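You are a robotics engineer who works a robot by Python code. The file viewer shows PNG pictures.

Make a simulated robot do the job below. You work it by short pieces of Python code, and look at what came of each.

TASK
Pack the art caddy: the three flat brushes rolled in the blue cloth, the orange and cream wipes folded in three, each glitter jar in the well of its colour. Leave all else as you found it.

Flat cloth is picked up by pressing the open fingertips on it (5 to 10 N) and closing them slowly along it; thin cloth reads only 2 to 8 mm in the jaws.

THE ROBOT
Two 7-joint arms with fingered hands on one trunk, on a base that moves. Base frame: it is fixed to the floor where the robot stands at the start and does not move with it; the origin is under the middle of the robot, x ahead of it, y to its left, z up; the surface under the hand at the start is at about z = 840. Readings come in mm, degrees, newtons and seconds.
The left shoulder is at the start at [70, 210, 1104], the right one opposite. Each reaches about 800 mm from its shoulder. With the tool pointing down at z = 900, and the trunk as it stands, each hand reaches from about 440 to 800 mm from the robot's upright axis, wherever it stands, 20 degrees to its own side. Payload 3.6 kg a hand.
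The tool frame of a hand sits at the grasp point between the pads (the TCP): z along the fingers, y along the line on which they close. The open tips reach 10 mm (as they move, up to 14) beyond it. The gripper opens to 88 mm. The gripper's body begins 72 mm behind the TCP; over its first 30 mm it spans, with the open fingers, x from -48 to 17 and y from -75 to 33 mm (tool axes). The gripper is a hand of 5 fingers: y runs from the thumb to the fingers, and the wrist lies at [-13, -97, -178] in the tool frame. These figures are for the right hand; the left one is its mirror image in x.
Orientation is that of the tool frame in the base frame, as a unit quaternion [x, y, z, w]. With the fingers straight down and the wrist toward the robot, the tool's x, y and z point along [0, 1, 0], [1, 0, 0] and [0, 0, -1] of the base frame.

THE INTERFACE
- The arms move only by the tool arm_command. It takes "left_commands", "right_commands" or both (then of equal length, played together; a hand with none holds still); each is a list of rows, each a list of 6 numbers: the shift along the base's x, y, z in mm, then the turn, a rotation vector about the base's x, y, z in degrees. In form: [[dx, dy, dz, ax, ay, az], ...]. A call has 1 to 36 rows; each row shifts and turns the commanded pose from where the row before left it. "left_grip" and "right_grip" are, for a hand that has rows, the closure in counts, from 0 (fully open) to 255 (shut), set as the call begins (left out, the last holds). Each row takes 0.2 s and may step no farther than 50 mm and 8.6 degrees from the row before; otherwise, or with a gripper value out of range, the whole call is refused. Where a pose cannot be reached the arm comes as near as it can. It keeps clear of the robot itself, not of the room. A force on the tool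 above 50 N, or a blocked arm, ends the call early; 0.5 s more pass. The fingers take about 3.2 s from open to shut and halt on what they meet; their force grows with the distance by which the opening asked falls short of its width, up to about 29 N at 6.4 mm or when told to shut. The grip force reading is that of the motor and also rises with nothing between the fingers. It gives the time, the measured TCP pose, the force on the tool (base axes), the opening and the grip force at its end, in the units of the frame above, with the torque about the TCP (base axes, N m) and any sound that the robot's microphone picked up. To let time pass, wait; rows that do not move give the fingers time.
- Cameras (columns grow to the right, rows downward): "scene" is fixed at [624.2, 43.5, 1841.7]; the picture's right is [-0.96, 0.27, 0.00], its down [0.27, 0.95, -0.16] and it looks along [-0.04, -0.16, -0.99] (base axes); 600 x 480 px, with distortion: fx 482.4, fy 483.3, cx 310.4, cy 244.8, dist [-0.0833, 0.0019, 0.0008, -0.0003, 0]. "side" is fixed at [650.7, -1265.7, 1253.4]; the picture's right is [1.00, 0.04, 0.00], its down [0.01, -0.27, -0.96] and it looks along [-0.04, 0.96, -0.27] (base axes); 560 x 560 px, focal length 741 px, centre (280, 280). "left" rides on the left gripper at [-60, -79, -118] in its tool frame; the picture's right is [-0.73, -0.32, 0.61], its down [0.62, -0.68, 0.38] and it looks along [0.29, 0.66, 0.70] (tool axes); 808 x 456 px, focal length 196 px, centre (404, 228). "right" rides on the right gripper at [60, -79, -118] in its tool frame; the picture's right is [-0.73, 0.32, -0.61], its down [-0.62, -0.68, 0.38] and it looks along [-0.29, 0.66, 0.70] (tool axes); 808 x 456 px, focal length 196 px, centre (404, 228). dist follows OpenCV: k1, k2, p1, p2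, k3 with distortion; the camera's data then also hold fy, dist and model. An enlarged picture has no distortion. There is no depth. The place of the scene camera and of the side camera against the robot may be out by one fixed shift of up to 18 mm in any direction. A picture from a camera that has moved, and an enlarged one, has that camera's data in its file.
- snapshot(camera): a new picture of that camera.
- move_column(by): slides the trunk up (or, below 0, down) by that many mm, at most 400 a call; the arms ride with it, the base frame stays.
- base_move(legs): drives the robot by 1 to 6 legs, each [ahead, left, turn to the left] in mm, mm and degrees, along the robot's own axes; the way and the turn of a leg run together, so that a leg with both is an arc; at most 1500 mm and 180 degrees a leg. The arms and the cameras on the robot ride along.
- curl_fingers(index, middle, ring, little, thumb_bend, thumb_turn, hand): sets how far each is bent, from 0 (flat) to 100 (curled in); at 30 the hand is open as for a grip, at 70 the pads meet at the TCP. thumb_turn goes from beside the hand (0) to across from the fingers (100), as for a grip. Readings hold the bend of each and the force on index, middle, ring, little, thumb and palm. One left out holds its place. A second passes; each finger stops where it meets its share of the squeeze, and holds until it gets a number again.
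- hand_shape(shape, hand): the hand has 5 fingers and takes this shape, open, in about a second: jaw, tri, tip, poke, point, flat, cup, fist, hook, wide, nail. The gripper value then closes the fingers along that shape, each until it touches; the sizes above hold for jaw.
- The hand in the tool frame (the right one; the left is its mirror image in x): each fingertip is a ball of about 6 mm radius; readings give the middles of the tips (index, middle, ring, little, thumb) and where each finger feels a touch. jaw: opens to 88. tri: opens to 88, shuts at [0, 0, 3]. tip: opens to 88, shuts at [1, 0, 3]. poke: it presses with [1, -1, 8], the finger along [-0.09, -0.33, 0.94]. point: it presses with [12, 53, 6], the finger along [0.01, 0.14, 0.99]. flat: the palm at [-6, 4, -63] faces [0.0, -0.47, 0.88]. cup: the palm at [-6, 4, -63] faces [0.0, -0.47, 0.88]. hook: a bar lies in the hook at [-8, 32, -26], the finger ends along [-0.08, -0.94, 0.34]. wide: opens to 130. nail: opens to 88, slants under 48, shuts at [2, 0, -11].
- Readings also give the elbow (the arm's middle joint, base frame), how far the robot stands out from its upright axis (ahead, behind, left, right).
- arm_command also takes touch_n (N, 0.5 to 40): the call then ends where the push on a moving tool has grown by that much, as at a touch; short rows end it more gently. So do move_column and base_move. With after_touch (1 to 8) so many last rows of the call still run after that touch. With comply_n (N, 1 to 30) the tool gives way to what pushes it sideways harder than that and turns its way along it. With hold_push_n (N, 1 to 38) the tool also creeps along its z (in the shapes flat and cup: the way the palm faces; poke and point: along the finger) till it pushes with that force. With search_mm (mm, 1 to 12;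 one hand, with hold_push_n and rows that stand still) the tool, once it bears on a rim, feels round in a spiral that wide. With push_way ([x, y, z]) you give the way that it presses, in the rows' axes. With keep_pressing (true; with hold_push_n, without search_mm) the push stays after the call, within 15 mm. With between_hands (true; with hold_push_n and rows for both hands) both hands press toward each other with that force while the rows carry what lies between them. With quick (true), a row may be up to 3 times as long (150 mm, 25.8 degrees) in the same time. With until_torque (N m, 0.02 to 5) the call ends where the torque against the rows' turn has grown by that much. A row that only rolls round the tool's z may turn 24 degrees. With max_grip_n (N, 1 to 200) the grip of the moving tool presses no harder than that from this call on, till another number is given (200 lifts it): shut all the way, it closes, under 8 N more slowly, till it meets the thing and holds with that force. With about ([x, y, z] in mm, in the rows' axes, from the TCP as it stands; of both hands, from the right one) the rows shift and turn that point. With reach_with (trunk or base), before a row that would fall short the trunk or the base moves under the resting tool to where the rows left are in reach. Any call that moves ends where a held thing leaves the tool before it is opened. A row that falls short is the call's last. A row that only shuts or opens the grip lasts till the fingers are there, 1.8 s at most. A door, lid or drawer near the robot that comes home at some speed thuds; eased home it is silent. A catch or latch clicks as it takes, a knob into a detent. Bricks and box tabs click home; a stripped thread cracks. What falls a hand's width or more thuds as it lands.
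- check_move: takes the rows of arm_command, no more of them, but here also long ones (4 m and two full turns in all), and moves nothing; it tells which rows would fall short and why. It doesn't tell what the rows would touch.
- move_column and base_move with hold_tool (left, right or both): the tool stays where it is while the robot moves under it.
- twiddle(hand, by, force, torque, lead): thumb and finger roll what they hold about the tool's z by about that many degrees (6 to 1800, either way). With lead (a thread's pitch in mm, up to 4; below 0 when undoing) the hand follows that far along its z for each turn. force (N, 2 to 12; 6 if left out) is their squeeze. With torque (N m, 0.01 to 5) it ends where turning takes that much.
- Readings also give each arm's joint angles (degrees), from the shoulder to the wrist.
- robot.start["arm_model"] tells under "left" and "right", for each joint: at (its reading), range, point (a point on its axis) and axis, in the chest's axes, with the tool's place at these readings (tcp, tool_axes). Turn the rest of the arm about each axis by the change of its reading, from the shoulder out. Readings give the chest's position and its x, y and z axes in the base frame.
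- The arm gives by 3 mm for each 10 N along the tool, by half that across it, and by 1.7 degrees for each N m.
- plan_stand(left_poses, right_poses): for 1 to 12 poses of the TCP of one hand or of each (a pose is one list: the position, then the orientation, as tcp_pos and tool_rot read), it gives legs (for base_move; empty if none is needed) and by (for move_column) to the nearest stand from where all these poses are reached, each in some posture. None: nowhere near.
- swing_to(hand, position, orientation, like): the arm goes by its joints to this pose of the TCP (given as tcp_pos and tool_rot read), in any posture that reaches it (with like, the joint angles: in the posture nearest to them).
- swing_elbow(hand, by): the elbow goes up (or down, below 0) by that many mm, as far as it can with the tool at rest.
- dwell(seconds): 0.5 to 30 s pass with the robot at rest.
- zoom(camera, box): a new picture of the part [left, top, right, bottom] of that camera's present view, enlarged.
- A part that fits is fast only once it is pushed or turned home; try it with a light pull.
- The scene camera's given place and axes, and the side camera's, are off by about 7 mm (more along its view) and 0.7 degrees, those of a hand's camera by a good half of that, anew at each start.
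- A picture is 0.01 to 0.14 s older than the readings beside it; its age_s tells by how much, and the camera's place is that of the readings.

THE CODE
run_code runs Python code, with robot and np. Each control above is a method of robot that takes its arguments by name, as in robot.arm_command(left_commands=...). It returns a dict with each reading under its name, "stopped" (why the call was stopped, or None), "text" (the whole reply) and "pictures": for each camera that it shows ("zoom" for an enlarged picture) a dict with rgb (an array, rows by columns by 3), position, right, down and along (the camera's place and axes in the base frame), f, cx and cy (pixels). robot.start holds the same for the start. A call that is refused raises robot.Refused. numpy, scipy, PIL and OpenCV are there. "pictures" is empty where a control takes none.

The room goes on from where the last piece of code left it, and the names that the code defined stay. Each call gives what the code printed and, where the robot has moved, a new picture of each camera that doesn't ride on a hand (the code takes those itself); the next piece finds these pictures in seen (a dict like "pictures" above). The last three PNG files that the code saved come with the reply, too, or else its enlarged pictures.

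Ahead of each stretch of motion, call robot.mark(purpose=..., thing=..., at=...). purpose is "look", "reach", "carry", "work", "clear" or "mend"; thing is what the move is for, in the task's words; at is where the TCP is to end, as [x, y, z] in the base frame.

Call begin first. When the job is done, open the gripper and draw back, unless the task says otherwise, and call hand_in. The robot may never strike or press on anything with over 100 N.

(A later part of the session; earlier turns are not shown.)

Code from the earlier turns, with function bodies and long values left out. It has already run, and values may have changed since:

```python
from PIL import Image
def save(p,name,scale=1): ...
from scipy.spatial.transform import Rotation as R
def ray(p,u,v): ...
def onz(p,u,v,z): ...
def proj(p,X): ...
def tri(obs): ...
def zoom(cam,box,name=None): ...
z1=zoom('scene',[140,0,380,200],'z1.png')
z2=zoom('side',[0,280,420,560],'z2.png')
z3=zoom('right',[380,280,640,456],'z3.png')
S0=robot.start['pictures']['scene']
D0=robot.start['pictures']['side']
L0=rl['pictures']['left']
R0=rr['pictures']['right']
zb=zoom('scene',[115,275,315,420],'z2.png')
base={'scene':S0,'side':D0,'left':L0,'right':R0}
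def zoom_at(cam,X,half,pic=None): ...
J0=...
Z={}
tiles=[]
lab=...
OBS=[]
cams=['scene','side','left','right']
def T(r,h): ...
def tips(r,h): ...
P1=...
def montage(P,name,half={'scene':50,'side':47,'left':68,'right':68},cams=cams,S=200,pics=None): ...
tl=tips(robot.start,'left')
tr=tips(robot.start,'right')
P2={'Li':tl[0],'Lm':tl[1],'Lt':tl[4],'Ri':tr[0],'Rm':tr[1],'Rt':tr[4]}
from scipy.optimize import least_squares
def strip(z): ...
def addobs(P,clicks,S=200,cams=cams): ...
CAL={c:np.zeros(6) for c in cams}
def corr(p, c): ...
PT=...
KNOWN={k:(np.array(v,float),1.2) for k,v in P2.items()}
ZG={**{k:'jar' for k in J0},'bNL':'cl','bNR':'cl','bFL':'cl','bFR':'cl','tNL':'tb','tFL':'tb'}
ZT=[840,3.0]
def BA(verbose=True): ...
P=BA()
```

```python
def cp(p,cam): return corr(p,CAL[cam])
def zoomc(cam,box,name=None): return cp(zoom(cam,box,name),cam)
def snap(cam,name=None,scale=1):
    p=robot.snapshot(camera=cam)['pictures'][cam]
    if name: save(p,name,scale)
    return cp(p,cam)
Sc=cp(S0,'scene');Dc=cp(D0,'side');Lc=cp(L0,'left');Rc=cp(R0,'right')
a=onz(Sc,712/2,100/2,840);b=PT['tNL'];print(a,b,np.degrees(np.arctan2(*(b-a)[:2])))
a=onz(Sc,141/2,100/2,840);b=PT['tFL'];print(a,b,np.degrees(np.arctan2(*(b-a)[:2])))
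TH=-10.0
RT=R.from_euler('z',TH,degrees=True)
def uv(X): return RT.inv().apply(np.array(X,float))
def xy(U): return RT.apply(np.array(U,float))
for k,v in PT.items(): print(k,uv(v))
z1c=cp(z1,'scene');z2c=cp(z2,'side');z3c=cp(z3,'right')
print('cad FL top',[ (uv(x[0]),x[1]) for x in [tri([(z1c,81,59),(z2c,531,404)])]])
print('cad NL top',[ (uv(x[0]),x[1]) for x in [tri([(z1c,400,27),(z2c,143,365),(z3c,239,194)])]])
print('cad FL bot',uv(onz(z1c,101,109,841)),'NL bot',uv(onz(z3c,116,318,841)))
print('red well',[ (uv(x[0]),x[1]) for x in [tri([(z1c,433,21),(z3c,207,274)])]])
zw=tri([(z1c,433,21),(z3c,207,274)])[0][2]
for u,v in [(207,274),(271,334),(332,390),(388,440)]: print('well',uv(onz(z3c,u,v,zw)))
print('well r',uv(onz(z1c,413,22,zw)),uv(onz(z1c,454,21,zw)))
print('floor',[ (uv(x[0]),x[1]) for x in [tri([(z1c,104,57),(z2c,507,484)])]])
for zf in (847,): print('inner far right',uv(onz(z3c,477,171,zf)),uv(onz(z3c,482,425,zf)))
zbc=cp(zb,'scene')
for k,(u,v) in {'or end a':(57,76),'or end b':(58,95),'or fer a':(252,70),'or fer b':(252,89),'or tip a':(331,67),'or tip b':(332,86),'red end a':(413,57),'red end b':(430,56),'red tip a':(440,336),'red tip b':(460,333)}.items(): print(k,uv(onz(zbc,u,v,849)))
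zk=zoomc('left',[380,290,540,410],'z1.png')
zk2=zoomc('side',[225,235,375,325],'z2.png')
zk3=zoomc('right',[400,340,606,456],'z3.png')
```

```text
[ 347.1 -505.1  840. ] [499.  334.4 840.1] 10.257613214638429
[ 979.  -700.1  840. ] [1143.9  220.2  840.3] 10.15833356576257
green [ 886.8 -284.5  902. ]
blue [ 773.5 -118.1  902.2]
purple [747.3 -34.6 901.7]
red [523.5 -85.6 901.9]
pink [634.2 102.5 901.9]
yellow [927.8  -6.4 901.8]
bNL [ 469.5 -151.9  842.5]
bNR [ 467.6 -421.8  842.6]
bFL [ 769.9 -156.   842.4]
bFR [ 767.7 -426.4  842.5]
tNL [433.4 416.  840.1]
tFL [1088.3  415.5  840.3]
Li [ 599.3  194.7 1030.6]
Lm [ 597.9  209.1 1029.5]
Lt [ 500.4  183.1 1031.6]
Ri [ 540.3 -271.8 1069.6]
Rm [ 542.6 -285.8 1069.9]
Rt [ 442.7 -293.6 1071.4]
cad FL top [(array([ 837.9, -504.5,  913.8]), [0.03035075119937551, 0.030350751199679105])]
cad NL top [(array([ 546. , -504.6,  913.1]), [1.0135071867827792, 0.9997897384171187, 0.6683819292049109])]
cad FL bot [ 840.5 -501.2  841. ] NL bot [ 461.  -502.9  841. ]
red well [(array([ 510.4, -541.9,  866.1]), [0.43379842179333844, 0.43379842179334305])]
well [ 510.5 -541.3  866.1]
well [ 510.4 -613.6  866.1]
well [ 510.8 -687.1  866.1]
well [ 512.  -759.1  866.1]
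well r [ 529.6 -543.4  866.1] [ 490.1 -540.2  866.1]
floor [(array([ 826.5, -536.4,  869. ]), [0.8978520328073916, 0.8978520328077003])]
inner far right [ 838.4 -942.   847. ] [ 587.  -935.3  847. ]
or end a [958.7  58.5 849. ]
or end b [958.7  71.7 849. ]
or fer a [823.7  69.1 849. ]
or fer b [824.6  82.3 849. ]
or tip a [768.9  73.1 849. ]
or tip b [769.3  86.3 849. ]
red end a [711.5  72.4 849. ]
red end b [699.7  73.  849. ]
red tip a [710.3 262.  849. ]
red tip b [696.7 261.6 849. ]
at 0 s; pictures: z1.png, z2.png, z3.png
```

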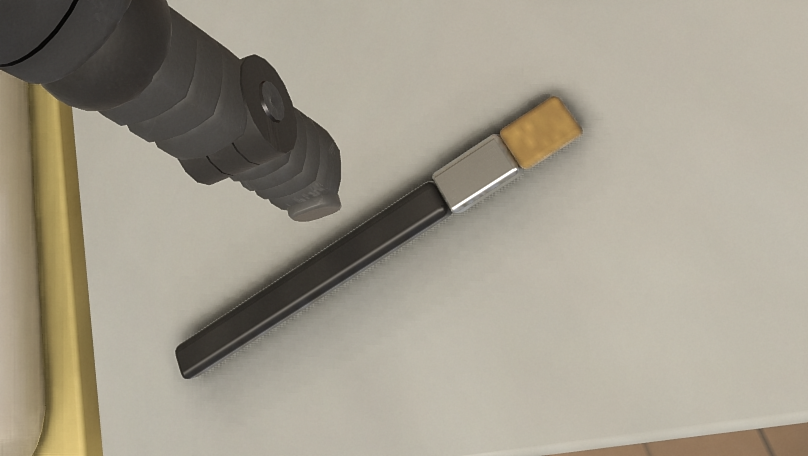

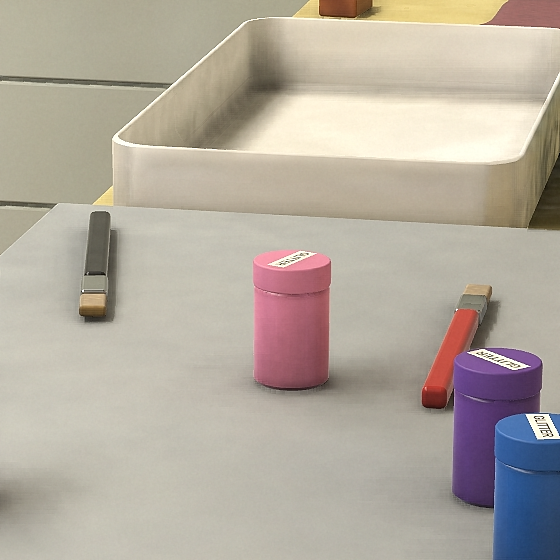

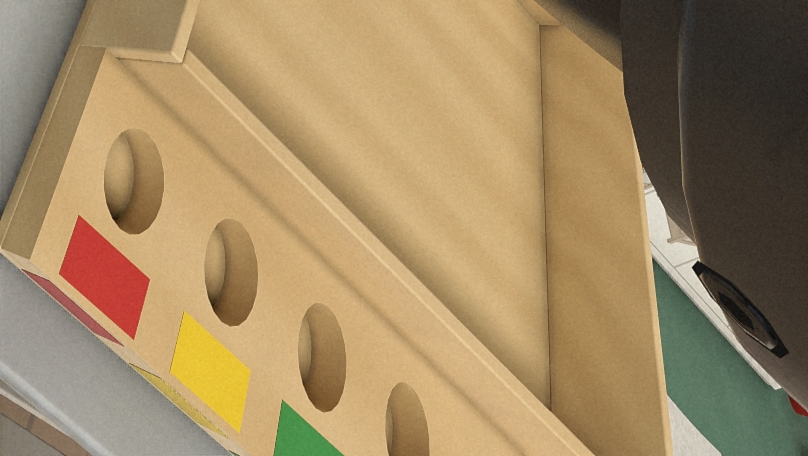

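```python
TH=-10.2
RT=R.from_euler('z',TH,degrees=True)
AM=robot.start['arm_model']
def fk(h,q,full=False):
    m=AM[h]; Rm=np.eye(3); t=np.zeros(3); pts=[];axs=[]
    for i in range(7):
        p=Rm@np.array(m['point'][i])+t; a=Rm@np.array(m['axis'][i]); a/=np.linalg.norm(a)
        pts.append(p);axs.append(a)
        Ri=R.from_rotvec(a*np.radians(q[i]-m['at'][i])).as_matrix()
        Rm=Ri@Rm; t=Ri@(t-p)+p
    tcp=Rm@np.array(m['tcp'])+t; Rt=Rm@np.array(m['tool_axes']).T
    return (tcp,Rt,np.array(pts),np.array(axs)) if full else (tcp,Rt)
def ik(h,pos,rot,q0=None,margin=3):
    # pos, rot in chest axes
    m=AM[h]; rg=np.array(m['range']); q=np.array(q0 if q0 is not None else m['at'],float)
    Rd=rot.as_matrix()
    for it in range(120):
        t,Rt,P,A=fk(h,q,True)
        e=np.r_[pos-t,200*R.from_matrix(Rd@Rt.T).as_rotvec()]
        if np.linalg.norm(e)<0.3 and it>15: break
        J=np.vstack([np.cross(A,t-P).T,200*A.T])
        Ji=J.T@np.linalg.inv(J@J.T+100*np.eye(6))
        mid=rg.mean(1); half=(rg[:,1]-rg[:,0])/2; s=(q-mid)/half
        dq=Ji@e+(np.eye(7)-np.linalg.pinv(J)@J)@(-0.15*s**5)
        dq=np.degrees(dq); dq*=min(1,12/np.abs(dq).max())
        q=np.clip(q+dq,rg[:,0]+margin,rg[:,1]-margin)
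    return q,np.linalg.norm(e)
DOWN=R.from_matrix(np.array([[0,1,0],[1,0,0],[0,0,-1.]]).T)
def ori(yaw=0,pitch=0,roll=0,pre=0):
    # table axes. pitch>0: top of the hand leans away from the robot (+u); roll>0: top leans to the right; yaw about the vertical
    return RT*R.from_euler('z',yaw,degrees=True)*R.from_euler('y',pitch,degrees=True)*R.from_euler('x',roll,degrees=True)*R.from_euler('z',pre,degrees=True)*DOWN
def reach(h,U,rot,stand,q0=None):
    # stand: (u,v,heading against the table,chest z)
    Rb=RT*R.from_euler('z',stand[2],degrees=True); c=xy([stand[0],stand[1],stand[3]])
    best=None
    for qq in ([q0] if q0 is not None else [AM['left']['at'] if h=='left' else AM['right']['at'],([40,60,-50,100,80,-50,20] if h=='left' else [40,60,50,100,80,-50,20])]):
        q,e=ik(h,Rb.inv().apply(xy(U)-c),Rb.inv()*rot,qq)
        if best is None or e<best[1]-0.3: best=(q,e)
    return best
for h in('left','right'):
    P=np.array(AM[h]['point']);print(np.linalg.norm(P[3]-P[1]),np.linalg.norm(P[5]-P[3]))
zkc=zk
for k,(u,v) in {'blk end a':(175,348),'blk end b':(184,374),'tip a':(555,95),'tip b':(582,128)}.items(): print(k,uv(onz(zk,u,v,850)))
for k,(u,v) in {'or end a':(57,76),'or end b':(58,95),'or tip a':(331,67),'or tip b':(332,86),'red end a':(413,57),'red end b':(430,56),'red tip a':(440,336),'red tip b':(460,333)}.items(): print(k,uv(onz(zbc,u,v,849)))
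for k in ['bNL','bNR','bFL','bFR','tNL']: print(k,uv(PT[k]))
print('base front',uv(onz(Sc,402,235,200)),uv(onz(Sc,402,235,300)),'chest front',uv(onz(Sc,541,170,1100)),uv(onz(Dc,33,200,1050)))
for st in [(0,-290,0,1104),(60,-290,0,1180),(120,-290,0,1200),(160,-290,0,1200)]:
    print(st)
    for u in (480,600,740):
        print('  u',u,[ (p,int(reach('right',[u,-360,855],ori(0,p,0,15),st)[1])) for p in (-45,0,30,55)])
    print('  brushes',[int(reach('left',U,ori(y),st)[1]) for U,y in [([485,255,852],0),([705,167,852],0),([864,73,852],-90),([864,73,852],90)]])
```

```text
308.1719487558853 292.7332232596772
308.14524172863673 292.7356999069297
blk end a [478.6 363.  850. ]
blk end b [469.8 360.3 850. ]
tip a [522.9 180.5 850. ]
tip b [511.2 176.9 850. ]
or end a [958.5  61.8 849. ]
or end b [958.4  75.  849. ]
or tip a [768.6  75.8 849. ]
or tip b [769.  89. 849.]
red end a [711.3  74.9 849. ]
red end b [699.4  75.4 849. ]
red tip a [709.4 264.5 849. ]
red tip b [695.8 264.  849. ]
bNL [ 470.  -150.2  842.5]
bNR [ 469.1 -420.2  842.6]
bFL [ 770.4 -153.3  842.4]
bFR [ 769.2 -423.7  842.5]
tNL [431.9 417.5 840.1]
base front [ 250.6 -104.7  200. ] [272.  -88.6 300. ] chest front [ 201.5  -41.9 1100. ] [ 234.2  -83.4 1050. ]
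(0, -290, 0, 1104)
  u 480 [(-45, 0), (0, 0), (30, 0), (55, 160)]
  u 600 [(-45, 0), (0, 0), (30, 0), (55, 83)]
  u 740 [(-45, 0), (0, 0), (30, 71), (55, 126)]
  brushes [0, 2, 196, 152]
(60, -290, 0, 1180)
  u 480 [(-45, 0), (0, 0), (30, 0), (55, 0)]
  u 600 [(-45, 0), (0, 0), (30, 0), (55, 41)]
  u 740 [(-45, 0), (0, 0), (30, 34), (55, 91)]
  brushes [0, 0, 159, 112]
(120, -290, 0, 1200)
  u 480 [(-45, 0), (0, 38), (30, 0), (55, 0)]
  u 600 [(-45, 0), (0, 0), (30, 0), (55, 0)]
  u 740 [(-45, 0), (0, 0), (30, 0), (55, 59)]
  brushes [0, 0, 117, 71]
(160, -290, 0, 1200)
  u 480 [(-45, 0), (0, 23), (30, 0), (55, 138)]
  u 600 [(-45, 0), (0, 0), (30, 0), (55, 0)]
  u 740 [(-45, 0), (0, 0), (30, 0), (55, 49)]
  brushes [0, 0, 84, 38]
at 0 s; pictures: none, as the robot has not moved
```

```python
def pose(U,rot): return list(map(float,xy(U)))+list(map(float,rot.as_quat()))
r=robot.plan_stand(left_poses=[pose([704,165,852],ori(0.8))],right_poses=[pose([855,76,852],ori(85.8))])
print(r['text'])
L=[pose([490,-205,850],ori(0,0,0,-15)),pose([550,-220,860],ori(0,-35,0,-15)),pose([580,-220,865],ori(0,55,0,-15)),pose([720,-220,865],ori(0,45,0,-15))]
Rr=[pose([490,-370,850],ori(0,0,0,15)),pose([550,-355,860],ori(0,-35,0,15)),pose([580,-355,865],ori(0,55,0,15)),pose([720,-355,865],ori(0,45,0,15))]
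print(robot.plan_stand(left_poses=L,right_poses=Rr)['text'])
print(robot.plan_stand(left_poses=L[:3],right_poses=Rr[:3])['text'])
zoomc('right',[0,90,440,456],'z1.png');zoomc('scene',[340,150,600,480],'z2.png');zoomc('side',[0,0,320,320],'z3.png')
for u,v in [(200/1.5,333/1.5),(145/1.5,300/1.5),(540/1.5,612/1.5),(560/1.5,650/1.5)]: print(uv(onz(Rc,u,v,0)))
```

```text
legs: [[300.0, 0.0, 0.0]]
by: 0.0
legs: [[300.0, -375.0, 0.0]]
by: 200.0
legs: [[225.0, -300.0, 0.0]]
by: 200.0
[478.4 364.9   0. ]
[459.8 492.6   0. ]
[ 482.7 -928.4    0. ]
[  440.1 -1061.9     0. ]
at 0 s; pictures: scene, side, z1.png, z2.png, z3.png
```

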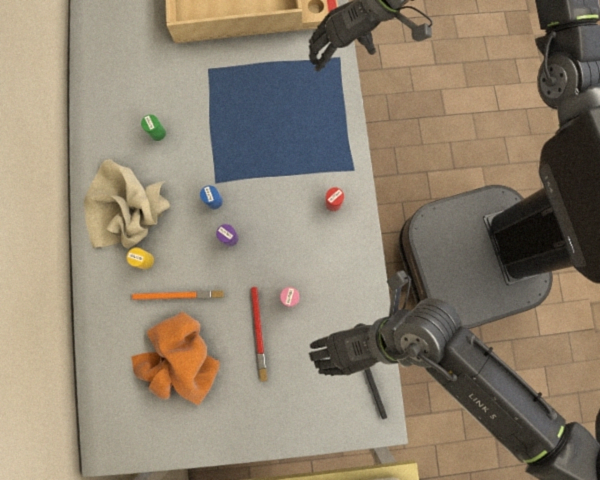

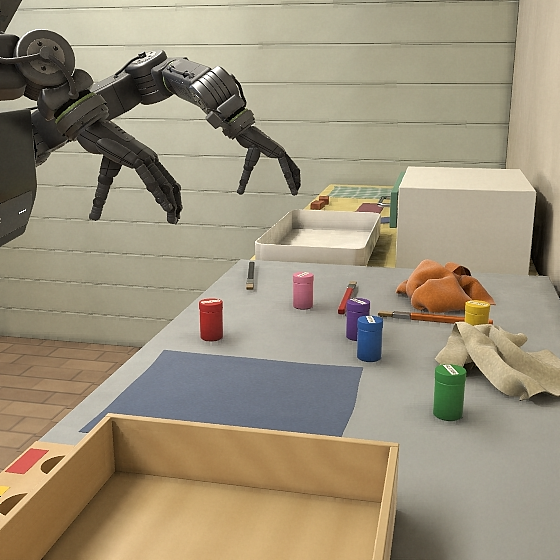

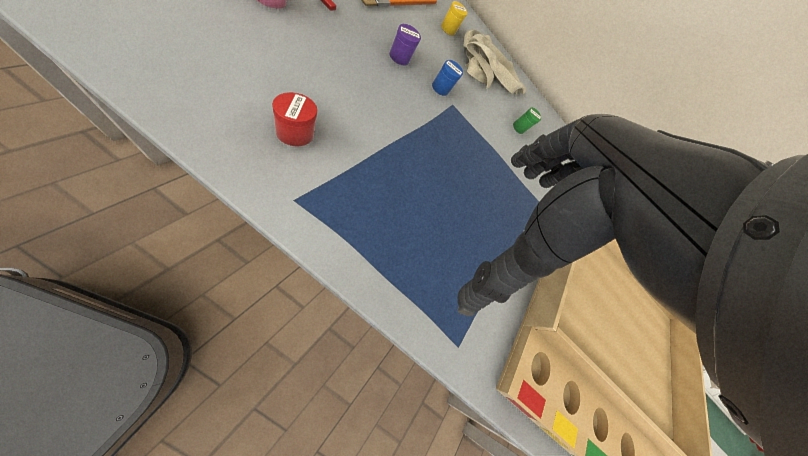

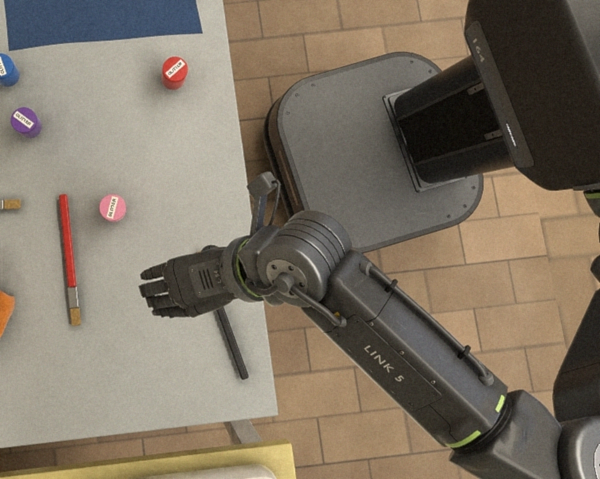

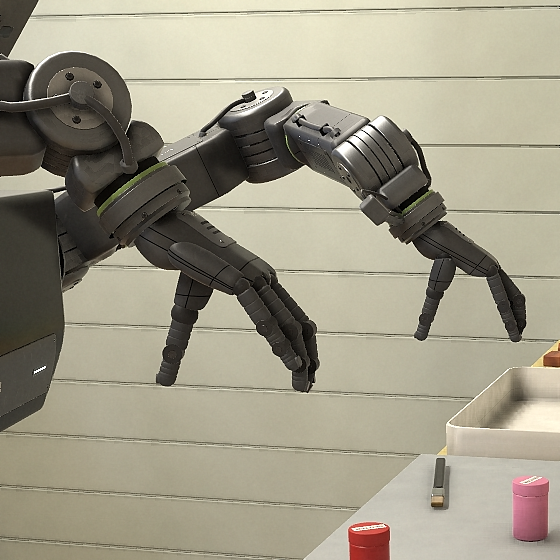

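```python
ST={'r':robot.start}
def cur(h):
    p,q=T(ST['r'],h); return uv(p),q
def stand_now():
    b=ST['r']['robot x, y, heading']; U=uv([b[0],b[1],0]); return np.array([U[0],U[1],b[2]-TH,ST['r']['chest position'][2]])
def rows_between(p0,q0,poses):
    rows=[]
    for U,q in poses:
        rows.append(list(map(float,xy(np.array(U,float)-p0)))+list(map(float,(q*q0.inv()).as_rotvec(degrees=True)))); p0,q0=np.array(U,float),q
    return rows
def chk(stand=None,left=None,right=None):
    s0=stand_now(); s=s0 if stand is None else np.array(stand,float)
    D=R.from_euler('z',s0[2]-s[2],degrees=True)
    def tf(U,q): return D.apply(np.array(U,float)-[s[0],s[1],s[3]])+[s0[0],s0[1],s0[3]],D*q
    kw={}
    for h,ps in (('left',left),('right',right)):
        if ps: kw[h+'_commands']=rows_between(*cur(h),[tf(*p) for p in ps])
    return robot.check_move(**kw)['text']
for st in [(170,0,10,1104),(210,30,10,1104),(230,40,10,1104)]:
    print(st,chk(st,right=[([850,70,950],ori(85.8)),([850,76,852],ori(85.8))]))
    print(st,chk(st,left=[([704,165,950],ori(0.8)),([704,165,852],ori(0.8))]))
for st in [(170,-130,-15,1104),(200,-100,-10,1104)]:
    print(st,chk(st,left=[([850,70,950],ori(-94.2)),([850,76,852],ori(-94.2))]))
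```

```text
(170, 0, 10, 1104) right hand would fall short: row 1, 2 (row 1: joint 1, 2 at its end (1 is at the shoulder); short by 105.0 mm and 19.0 degrees; no clear posture reaches the last pose from here; it does with the base 100.0 mm ahead and 0.0 to the left; it does with the tool turned by [15.0, -26.0, 0.0] degrees about the base axes; with reach_with the robot looks for a place from which the rows are in reach)
right fingertips at the last pose, as now bent (base frame): [[688.0, 7.0, 851.0], [702.0, 5.0, 850.0], [715.0, 1.0, 853.0], [727.0, -4.0, 869.0], [668.0, -90.0, 852.0]]
(170, 0, 10, 1104) every row is in reach
left fingertips at the last pose, as now bent (base frame): [[600.0, 59.0, 851.0], [603.0, 72.0, 850.0], [605.0, 86.0, 853.0], [606.0, 99.0, 869.0], [503.0, 80.0, 852.0]]
(210, 30, 10, 1104) right hand would fall short: row 1, 2 (row 1: joint 1, 2 at its end (1 is at the shoulder); short by 60.0 mm and 11.0 degrees; another posture of the arm reaches the last pose; with reach_with the robot looks for a place from which the rows are in reach)
right fingertips at the last pose, as now bent (base frame): [[643.0, -15.0, 851.0], [657.0, -18.0, 850.0], [670.0, -21.0, 853.0], [683.0, -26.0, 869.0], [624.0, -113.0, 852.0]]
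(210, 30, 10, 1104) every row is in reach
left fingertips at the last pose, as now bent (base frame): [[555.0, 36.0, 851.0], [559.0, 50.0, 850.0], [561.0, 64.0, 853.0], [561.0, 77.0, 869.0], [458.0, 57.0, 852.0]]
(230, 40, 10, 1104) right hand would fall short: row 1, 2 (row 1: joint 1, 2 at its end (1 is at the shoulder); short by 42.0 mm and 8.0 degrees; another posture of the arm reaches the last pose; with reach_with the robot looks for a place from which the rows are in reach)
right fingertips at the last pose, as now bent (base frame): [[622.0, -22.0, 851.0], [636.0, -24.0, 850.0], [649.0, -28.0, 853.0], [661.0, -33.0, 869.0], [602.0, -119.0, 852.0]]
(230, 40, 10, 1104) every row is in reach
left fingertips at the last pose, as now bent (base frame): [[534.0, 30.0, 851.0], [537.0, 43.0, 850.0], [539.0, 57.0, 853.0], [540.0, 70.0, 869.0], [437.0, 51.0, 852.0]]
(170, -130, -15, 1104) left hand would fall short: row 1 (row 1: joint 5, 6 at its end (1 is at the shoulder); short by 4.0 mm and 1.0 degrees; another posture of the arm reaches the last pose; with reach_with the robot looks for a place from which the rows are in reach)
left fingertips at the last pose, as now bent (base frame): [[606.0, 328.0, 851.0], [620.0, 329.0, 850.0], [633.0, 332.0, 853.0], [646.0, 336.0, 869.0], [592.0, 426.0, 852.0]]
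(200, -100, -10, 1104) every row is in reach
left fingertips at the last pose, as now bent (base frame): [[607.0, 239.0, 851.0], [622.0, 239.0, 850.0], [635.0, 241.0, 853.0], [648.0, 244.0, 869.0], [602.0, 338.0, 852.0]]
at 0 s; pictures: scene, side
```

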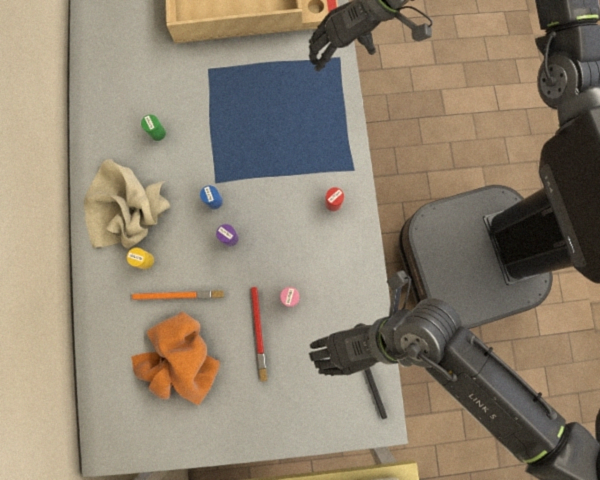

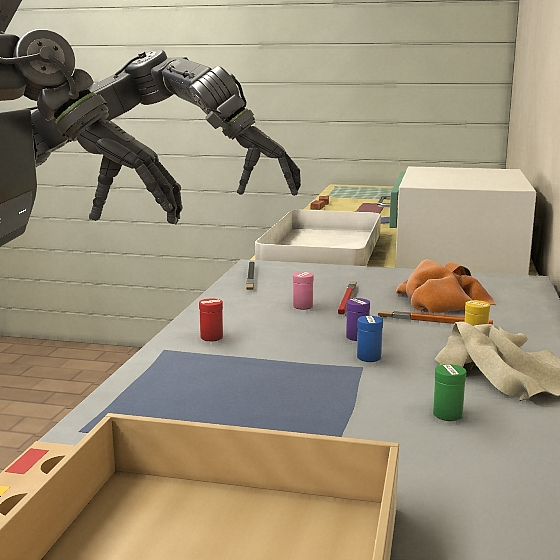

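```python
def short(t):
    return ' | '.join(l[:170] for l in t.split('\n') if 'fingertips' not in l)
VC=-287
def both(u,z,p,half=70,pre=15):
    return ([u,VC+half,z],ori(0,p,0,-pre)),([u,VC-half,z],ori(0,p,0,pre))
seq=[(500,950,0),(480,852,0),(560,880,25),(548,860,-35),(580,865,55),(640,862,-35),(670,865,55),(700,862,-35),(730,865,45)]
for st in [(60,VC,0,1200),(100,VC,0,1250),(130,VC,0,1300),(160,VC,0,1300),(160,VC,0,1380)]:
    L,Rr=zip(*[both(*s) for s in seq])
    print(st,short(chk(st,left=L,right=Rr)))
```

```text
(60, -287, 0, 1200) left hand would fall short: row 7, 8, 9 (row 7: the arm is stretched; short by 6.0 mm and 15.0 degrees; no clear posture reaches the last pose from here; it does with the | right hand would fall short: row 1, 2, 3, 4, 5, 6, 7, 8, 9 (row 1: joint 1, 2 at its end (1 is at the shoulder); short by 10.0 mm and 0.0 degrees; no clear posture reache
(100, -287, 0, 1250) left hand would fall short: row 7, 8, 9 (row 7: the arm is stretched; short by 3.0 mm and 9.0 degrees; no clear posture reaches the last pose from here; it does with the  | right hand would fall short: row 1, 2, 3, 4, 5, 6, 7, 8, 9 (row 1: joint 1, 2 at its end (1 is at the shoulder); short by 40.0 mm and 1.0 degrees; no clear posture reache
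(130, -287, 0, 1300) left hand would fall short: row 7, 9 (row 7: the arm is stretched; short by 3.0 mm and 7.0 degrees; no clear posture reaches the last pose from here; it does with the bas | right hand would fall short: row 1, 2, 3, 4, 5, 6, 7, 8, 9 (row 1: joint 4 at its end (1 is at the shoulder); short by 221.0 mm and 8.0 degrees; no clear posture reaches 
(160, -287, 0, 1300) left hand would fall short: row 9 (row 9: the arm is stretched; short by 2.0 mm and 5.0 degrees; the last pose is in reach with the trunk moved by -50.0 mm; with reach_wi | right hand would fall short: row 1, 2, 3, 4, 5, 6, 7, 8, 9 (row 1: joint 4 at its end (1 is at the shoulder); short by 272.0 mm and 9.0 degrees; the last pose is in reach
(160, -287, 0, 1380) left hand would fall short: row 7, 8, 9 (row 7: the arm is stretched; short by 4.0 mm and 10.0 degrees; the last pose is in reach with the trunk moved by -150.0 mm; with  | right hand would fall short: row 1, 2, 3, 4, 5, 6, 7, 8, 9 (row 1: joint 4 at its end (1 is at the shoulder); short by 311.0 mm and 9.0 degrees; the last pose is in reach
at 0 s; pictures: scene, side
```

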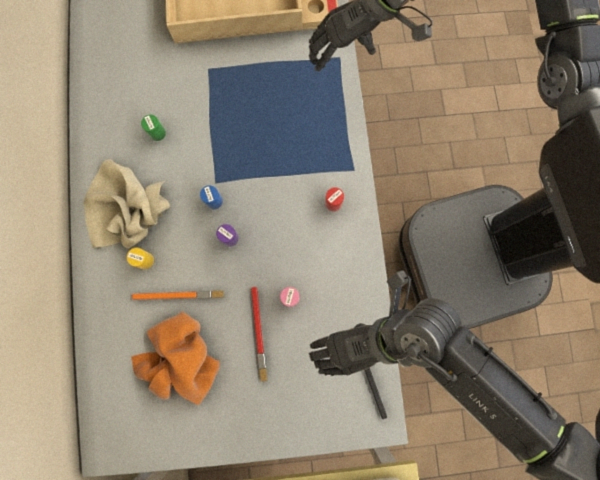

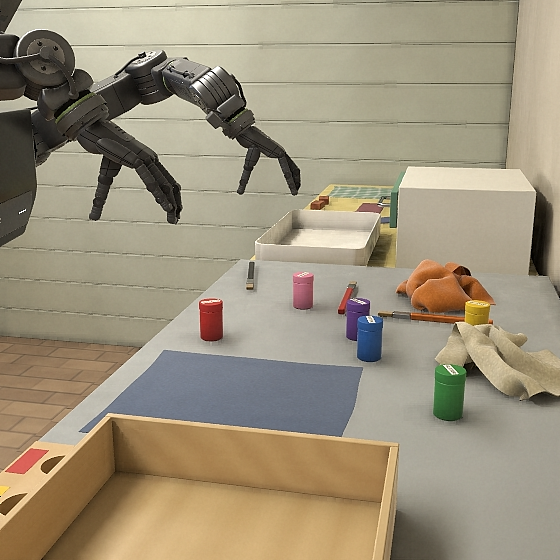

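```python
for st in [(130,VC,0,1230),(150,VC,0,1250),(170,VC,0,1260),(190,VC,0,1270)]:
    L,Rr=zip(*[both(*s) for s in seq])
    print(st,short(chk(st,left=L)))
    print('   black',short(chk(st,left=[([495,265,950],ori(13)),([495,265,852],ori(13)),([495,265,950],ori(13)),([548,VC,950],ori(0)),([548,VC,865],ori(0))])))
for st in [(215,30,10,1240)]:
    print(reach('right',[850,76,852],ori(85.8),st,[60,50,-50,100,80,-50,30]),reach('left',[704,165,852],ori(0.8),st))
```

```text
(130, -287, 0, 1230) left hand would fall short: row 9 (row 9: the arm is stretched; short by 2.0 mm and 6.0 degrees; no clear posture reaches the last pose from here; it does with the base 1
   black every row is in reach
(150, -287, 0, 1250) every row is in reach
   black every row is in reach
(170, -287, 0, 1260) left hand would fall short: row 1 (row 1: joint 4 at its end (1 is at the shoulder); short by 25.0 mm and 1.0 degrees; another posture of the arm reaches the last pose; w
   black left hand would fall short: row 4 (row 4: joint 4 at its end (1 is at the shoulder); short by 299.0 mm and 6.0 degrees; another posture of the arm reaches the last pose; 
(190, -287, 0, 1270) left hand would fall short: row 1, 2 (row 1: joint 4 at its end (1 is at the shoulder); short by 69.0 mm and 3.0 degrees; another posture of the arm reaches the last pose
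   black left hand would fall short: row 4, 5 (row 4: joint 4 at its end (1 is at the shoulder); short by 324.0 mm and 7.0 degrees; another posture of the arm reaches the last pos
(array([ 62.9,   7.1, -62.2,  27.2,  93.1, -60.5, -72.2]), np.float64(8.425212067628188e-06)) (array([  75.6,   27.4, -111.8,  101.1,   29.1,  -59.5,   91. ]), np.float64(0.048655844658787945))
at 0 s; pictures: scene, side
```

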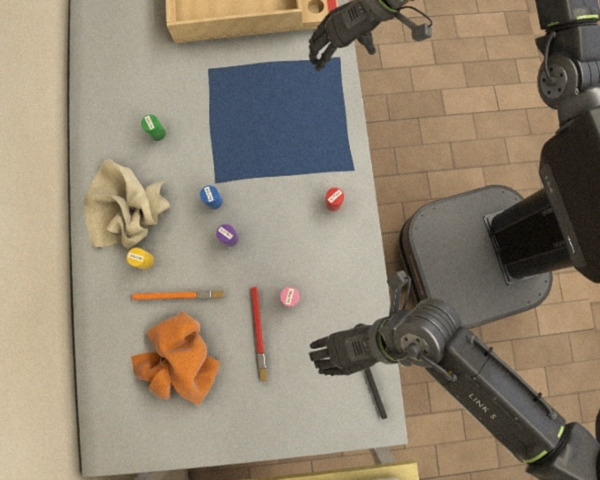

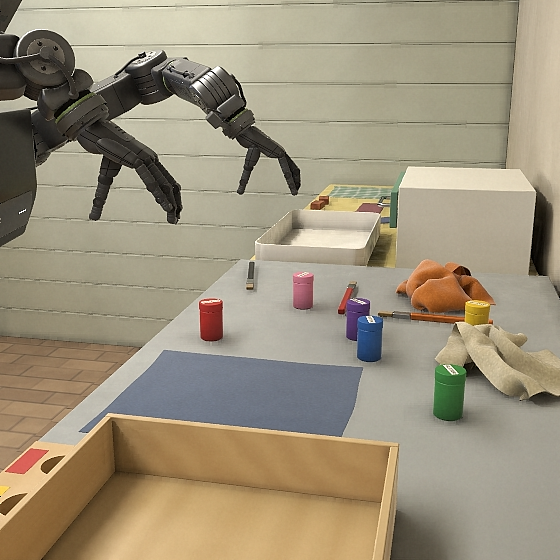

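```python
from scipy.interpolate import PchipInterpolator
CMD={}
def upd(r,reset=True):
    ST['r']={**ST['r'],**{k:v for k,v in r.items() if k!='pictures'}}
    if reset:
        for h in('left','right'): CMD[h]=cur(h)
    return r
def ypr(q):
    return (RT.inv()*q*DOWN.inv()).as_euler('ZYX',degrees=True)
def rep(r=None,hs=('left','right')):
    s=ST['r']
    if r is not None and r.get('stopped'): print('STOPPED:',r['stopped'])
    if r is not None:
        for l in r['text'].split('\n'):
            if l.split(':')[0] not in s and l.strip(): print('  >',l[:400])
        for k in r:
            if k not in robot.start and k not in('pictures',): print('  >>',k,r[k])
    for h in hs:
        U,q=cur(h)
        print(f"{h[0].upper()} t={s['time_s']} uv",U,'ypr',ypr(q),'F',uv(s[h+'_contact_force']),'w',s[h+'_gripper_width'],'g',s[h+'_grasp_force'],'ff',s[h+'_finger forces'],'q',np.round(s[h+'_joint angles']).astype(int).tolist())
def mkrows(paths,v=42,w=7.5,ease=True,n=None,start=None):
    K=len(next(iter(paths.values()))); P={};Q={}
    for h,ps in paths.items():
        p0,q0=(start or CMD)[h]
        P[h]=np.array([p0]+[np.array(p[0],float) for p in ps]); Q[h]=[q0]+[p[1] for p in ps]
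    d=np.array([max(max(np.linalg.norm(P[h][i+1]-P[h][i])/v,np.degrees((Q[h][i+1]*Q[h][i].inv()).magnitude())/w,0.05) for h in paths) for i in range(K)])
    s=np.r_[0,np.cumsum(d)]
    N=n or max(1,int(np.ceil(s[-1]+(1.2 if ease and s[-1]>1 else 0))))
    while True:
        t=np.linspace(0,1,N+1)
        if ease and N>2:
            sp=np.ones(N); sp[0]=sp[-1]=0.4
            if N>5: sp[1]=sp[-2]=0.8
            t=np.r_[0,np.cumsum(sp)]/sp.sum()
        ss=t*s[-1]; out={}; ok=True
        for h in paths:
            pos=PchipInterpolator(s,P[h])(ss) if K>1 else P[h][0]+np.outer(t,P[h][1]-P[h][0])
            qs=[]
            for x in ss:
                i=min(np.searchsorted(s,x,side='right')-1,K-1)
                qs.append(R.from_rotvec((Q[h][i+1]*Q[h][i].inv()).as_rotvec()*(x-s[i])/d[i])*Q[h][i])
            rows=rows_between(pos[0],qs[0],list(zip(pos[1:],qs[1:])))
            a=np.array(rows)
            if np.linalg.norm(a[:,:3],axis=1).max()>49.5 or np.linalg.norm(a[:,3:],axis=1).max()>8.5: ok=False
            out[h]=rows
        if ok: return out
        N+=1
def go(left=None,right=None,lg=None,rg=None,v=42,w=7.5,ease=True,n=None,hold=0,pre=0,check=True,quiet=False,**kw):
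    paths={h:p for h,p in(('left',left),('right',right)) if p}
    rows=mkrows(paths,v,w,ease,n)
    rows={h:[[0.]*6]*pre+rw+[[0.]*6]*hold for h,rw in rows.items()}
    N=len(next(iter(rows.values())))
    if check and N<=36:
        t=robot.check_move(**{h+'_commands':rw for h,rw in rows.items()})['text']
        if 'every row is in reach' not in t: raise RuntimeError(t)
    for i in range(0,N,36):
        a={h+'_commands':rw[i:i+36] for h,rw in rows.items()}
        if lg is not None and i==0: a['left_grip']=int(lg)
        if rg is not None and i==0: a['right_grip']=int(rg)
        r=upd(robot.arm_command(**a,**kw),False)
        if r['stopped']: break
    for h in paths:
        if r['stopped'] or 'hold_push_n' in kw or np.linalg.norm(cur(h)[0]-paths[h][-1][0])>6: CMD[h]=cur(h)
        else: CMD[h]=(np.array(paths[h][-1][0],float),paths[h][-1][1])
    if not quiet: rep(r,tuple(paths))
    return r
def mark(purpose,thing,U): robot.mark(purpose=purpose,thing=thing,at=[float(round(x,1)) for x in xy(U)])
def drive(u,v,hd=0,**kw):
    s=stand_now(); d=R.from_euler('z',-s[2],degrees=True).apply([u-s[0],v-s[1],0]); a=np.radians(hd-s[2])
    if abs(a)>1e-3:
        M=np.array([[np.sin(a),-(1-np.cos(a))],[1-np.cos(a),np.sin(a)]])/a; d=np.linalg.solve(M,d[:2])
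    r=upd(robot.base_move(legs=[[float(d[0]),float(d[1]),float(hd-s[2])]],**kw)); print('stand',stand_now()); rep(r); return r
def column(z,**kw):
    r=upd(robot.move_column(by=float(z-stand_now()[3]),**kw)); print('stand',stand_now()); rep(r); return r
upd(robot.start)
mark('reach','orange brush',[850,76,852])
column(1245,hold_tool='both')
drive(240,40,10.2)
```

```text
stand [  -1.     0.6   10.2 1242.4]
L t=2.6 uv [ 549.6  193.6 1031.5] ypr [10.2  0.2  0.1] F [-0.2  0.3 -0.3] w 87.7 g 0.1 ff [0.1, 0.0, 0.0, 0.0, 0.0, 0.1] q [107, 31, -118, 102, 61, -59, 84]
R t=2.6 uv [ 492.7 -283.9 1072.1] ypr [10.2  0.1  0.1] F [ 0.1 -0.1  0. ] w 87.7 g 0.0 ff [0.0, 0.0, 0.0, 0.1, 0.0, 0.0] q [13, 105, -19, 128, 71, -47, 46]
stand [ 240.1   38.    10.  1242.3]
L t=5.0 uv [ 792.8  230.8 1031.2] ypr [10.   0.3  0.2] F [-0.1  0.2 -0.4] w 87.7 g 0.0 ff [0.1, 0.1, 0.1, 0.0, 0.1, 0.0] q [107, 31, -118, 102, 61, -59, 84]
R t=5.0 uv [ 735.2 -246.3 1072. ] ypr [10.   0.2  0.1] F [-0.5  0.5  0. ] w 87.7 g 0.1 ff [0.1, 0.0, 0.0, 0.1, 0.0, 0.0] q [13, 105, -19, 128, 71, -47, 46]
at 5 s; pictures: scene, side
```

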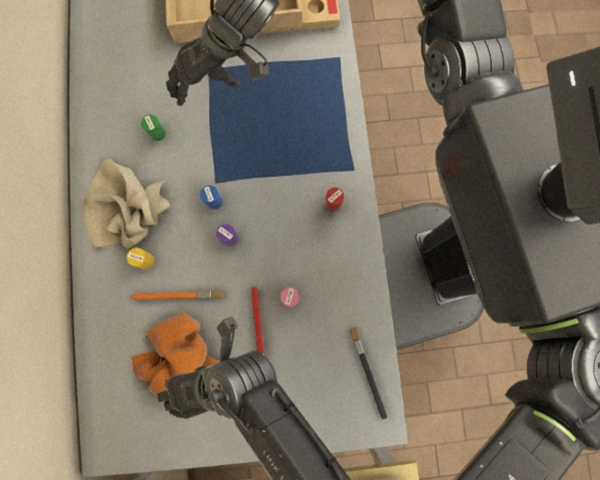

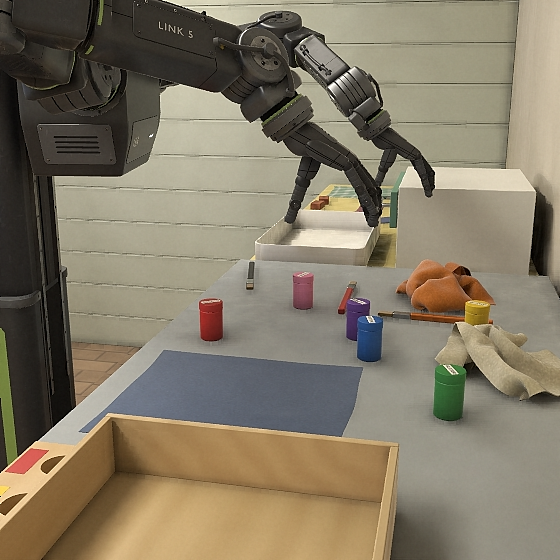

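```python
L1=snap('left','l.png',1.5);R1=snap('right','r.png',1.5)
def look(cam,U,half,name=None,pic=None):
    p=pic if pic is not None else snap(cam)
    u,v=proj(p,xy(U)); H,W=p['rgb'].shape[:2]
    hw=min(half,W/2); hh=hw*H/W
    u=min(max(u,hw),W-hw); v=min(max(v,hh),H-hh)
    return zoomc(cam,[u-hw,v-hh,u+hw,v+hh],name)
zo1=look('left',[887,200,860],130,'z1.png')
print(short(chk(right=[([840,60,960],ori(85.8)),([850,76,852],ori(85.8))])))
print(short(chk(left=[([704,165,900],ori(0.8)),([704,165,852],ori(0.8))])))
print(reach('right',[845,76,900],ori(85.8),stand_now(),[60,50,-50,100,80,-50,30]))
```

```text
every row is in reach
every row is in reach
(array([ 61.8,  21.7, -67.3,  58.3,  90.6, -60.1, -52.1]), np.float64(0.002131661862688512))
at 5 s; pictures: scene, side, l.png, r.png, z1.png
```

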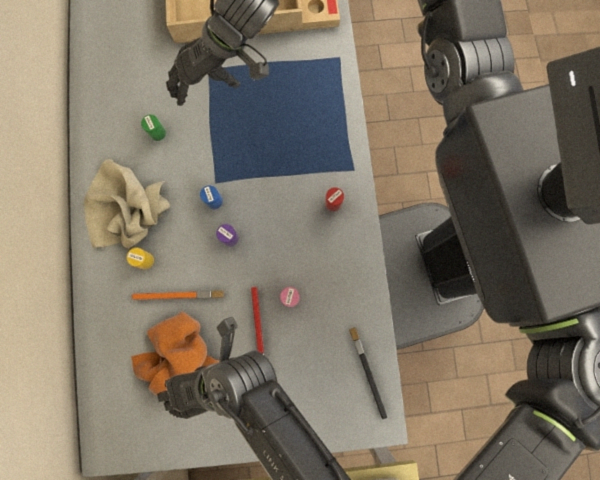

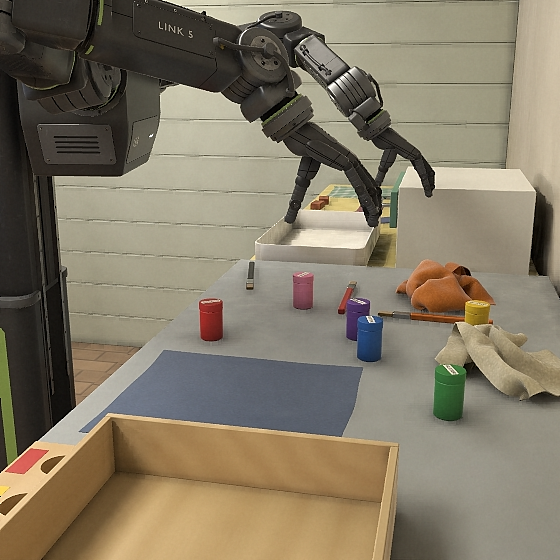

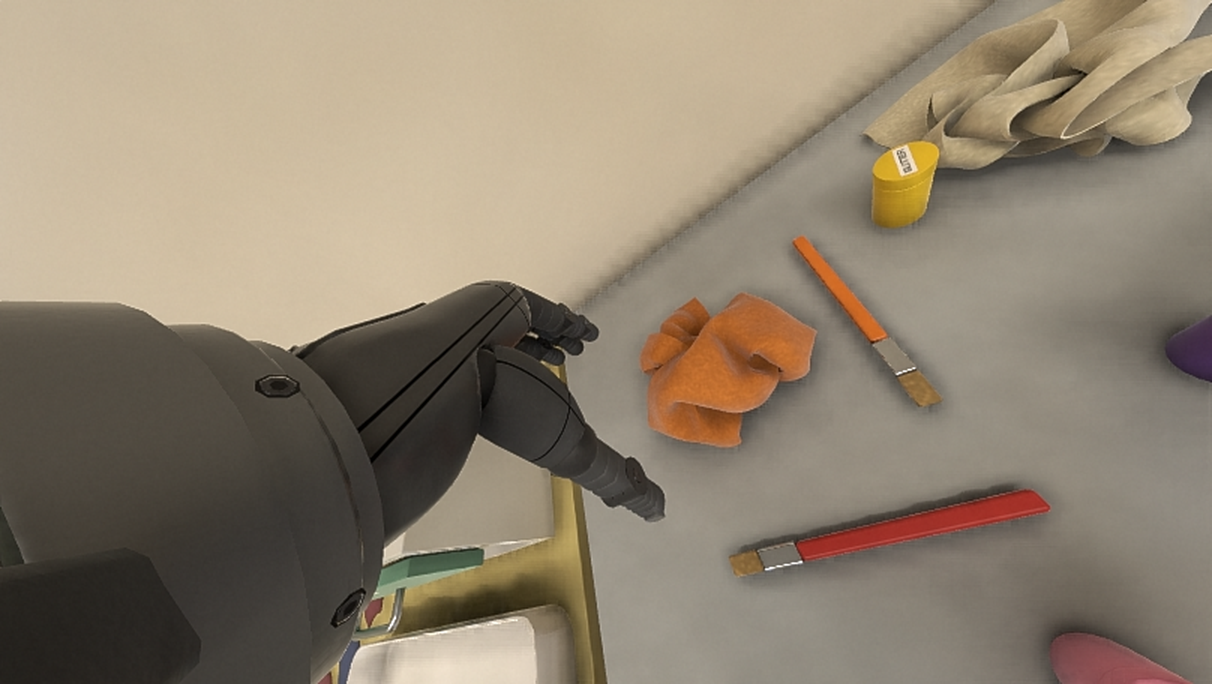

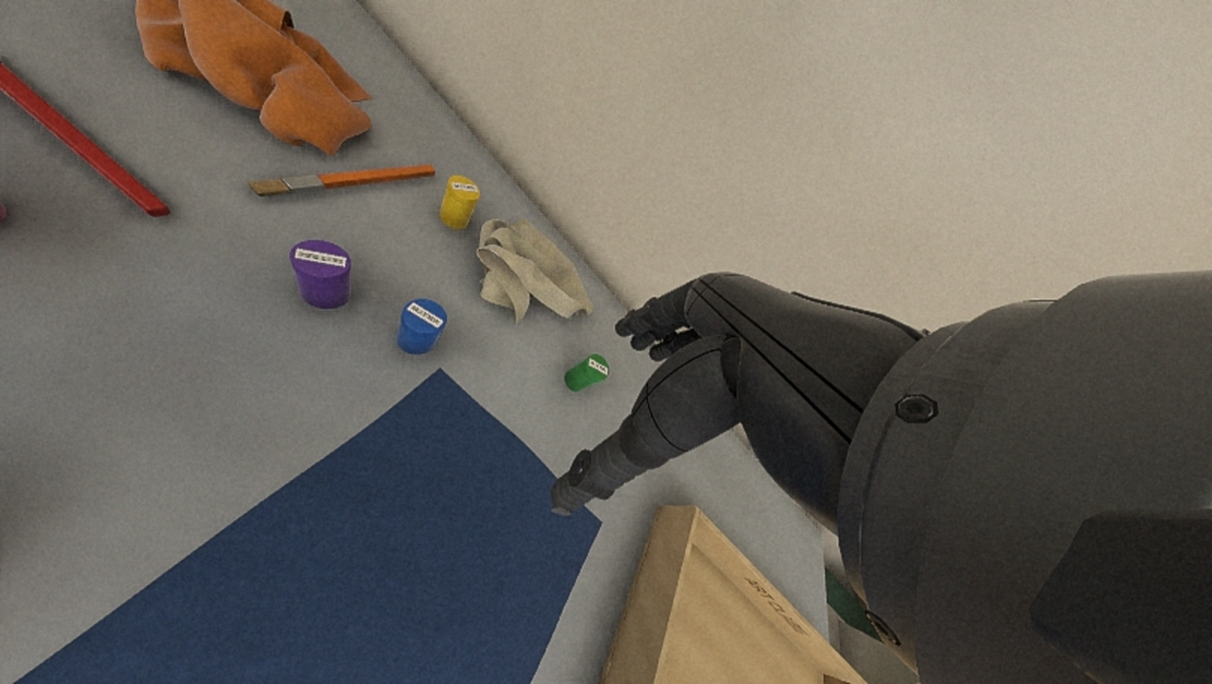

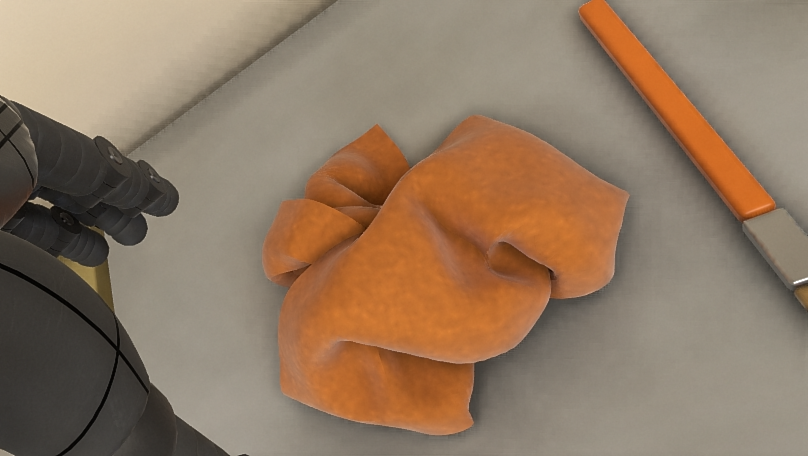

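```python
print('yellow',uv(tri([(L1,906/1.5,158/1.5),(R1,464/1.5,186/1.5)])[0]),uv(PT['yellow']))
print('blue FL,FR',uv(onz(R1,440/1.5,368/1.5,842.5)),uv(onz(R1,602/1.5,521/1.5,842.5)))
def simpath(h,wps):
    rows=np.array(mkrows({h:wps})[h]); s=stand_now(); Rb=RT*R.from_euler('z',s[2],degrees=True); c=np.array(ST['r']['chest position'])
    p=xy(CMD[h][0]); q=CMD[h][1]; qq=np.array(ST['r'][h+'_joint angles'])
    for r in rows:
        p=p+r[:3]; q=R.from_rotvec(r[3:],degrees=True)*q
        qq,e=ik(h,Rb.inv().apply(p-c),Rb.inv()*q,qq); print(np.round(qq),round(e))
simpath('right',[([770,-150,985],ori(35)),([840,45,945],ori(80)),([850,76,885],ori(85.8))])
```

```text
yellow [928.3  -3.5 903.7] [927.9  -3.2 901.8]
blue FL,FR [ 771.6 -153.9  842.5] [ 771.6 -421.3  842.5]
[  6. 100. -13. 127.  69. -49.  43.] 0
[ 12.  83. -15. 125.  64. -60.  33.] 0
[ 23.  75. -27. 122.  62. -60.  25.] 0
[ 31.  70. -37. 118.  63. -59.  18.] 0
[ 39.  65. -45. 114.  65. -58.  11.] 0
[ 47.  60. -53. 109.  68. -57.   4.] 0
[ 54.  55. -60. 103.  72. -56.  -3.] 0
[ 60.  49. -66.  96.  78. -56. -12.] 0
[ 64.  42. -70.  88.  83. -55. -21.] 0
[ 66.  36. -73.  79.  89. -56. -32.] 0
[ 66.  30. -74.  70.  93. -57. -42.] 0
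[ 64.  25. -74.  62.  95. -56. -49.] 0
[ 63.  22. -73.  57.  95. -56. -54.] 0
at 5 s; pictures: none, as the robot has not moved
```

```python
mark('reach','orange and red brushes',[852,76,852])
r=go(right=[([770,-150,985],ori(35)),([842,50,940],ori(80)),([852,76.3,875],ori(85.8))],
     left=[([750,205,985],ori(6)),([708,170,930],ori(1.5)),([704,165,875],ori(0.8))],lg=170,rg=170)
for h in('left','right'): print(ST['r'][h+'_fingertips'],ST['r'][h+'_bend'])
zl=look('left',[704,165,850],140,'z1.png');zr=look('right',[852,76,850],140,'z2.png')
```

```text
>> left joints allow a turn about the tool's z of [60.0, -120.0]
  >> right joints allow a turn about the tool's z of [90.0, -20.0]
L t=9.2 uv [701.8 166.4 876.9] ypr [ 1.   0.1 -0.3] F [-0.2  0.1  0.4] w 30.3 g 0.1 ff [0.0, 0.0, 0.0, 0.0, 0.0, 0.1] q [88, 25, -124, 112, 30, -61, 105]
R t=9.2 uv [850.6  77.  875.3] ypr [85.7 -0.1  0.2] F [0.1 0.1 0.6] w 28.2 g 0.1 ff [0.1, 0.0, 0.0, 0.0, 0.0, 0.1] q [53, 16, -49, 56, 76, -67, -56]
[[-4.7, 19.9, 3.4], [9.4, 21.1, 2.8], [23.7, 20.6, -0.8], [36.5, 22.7, -10.3], [-0.2, -21.7, 2.1]] [57.0, 57.0, 57.0, 57.0, 57.0, 100.0]
[[5.6, 20.0, 3.9], [-8.8, 21.0, 3.9], [-22.8, 21.2, -0.1], [-35.8, 22.8, -10.4], [0.5, -22.1, 2.4]] [57.0, 56.0, 57.0, 56.0, 57.0, 100.0]
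at 9 s; pictures: scene, side, z1.png, z2.png
```

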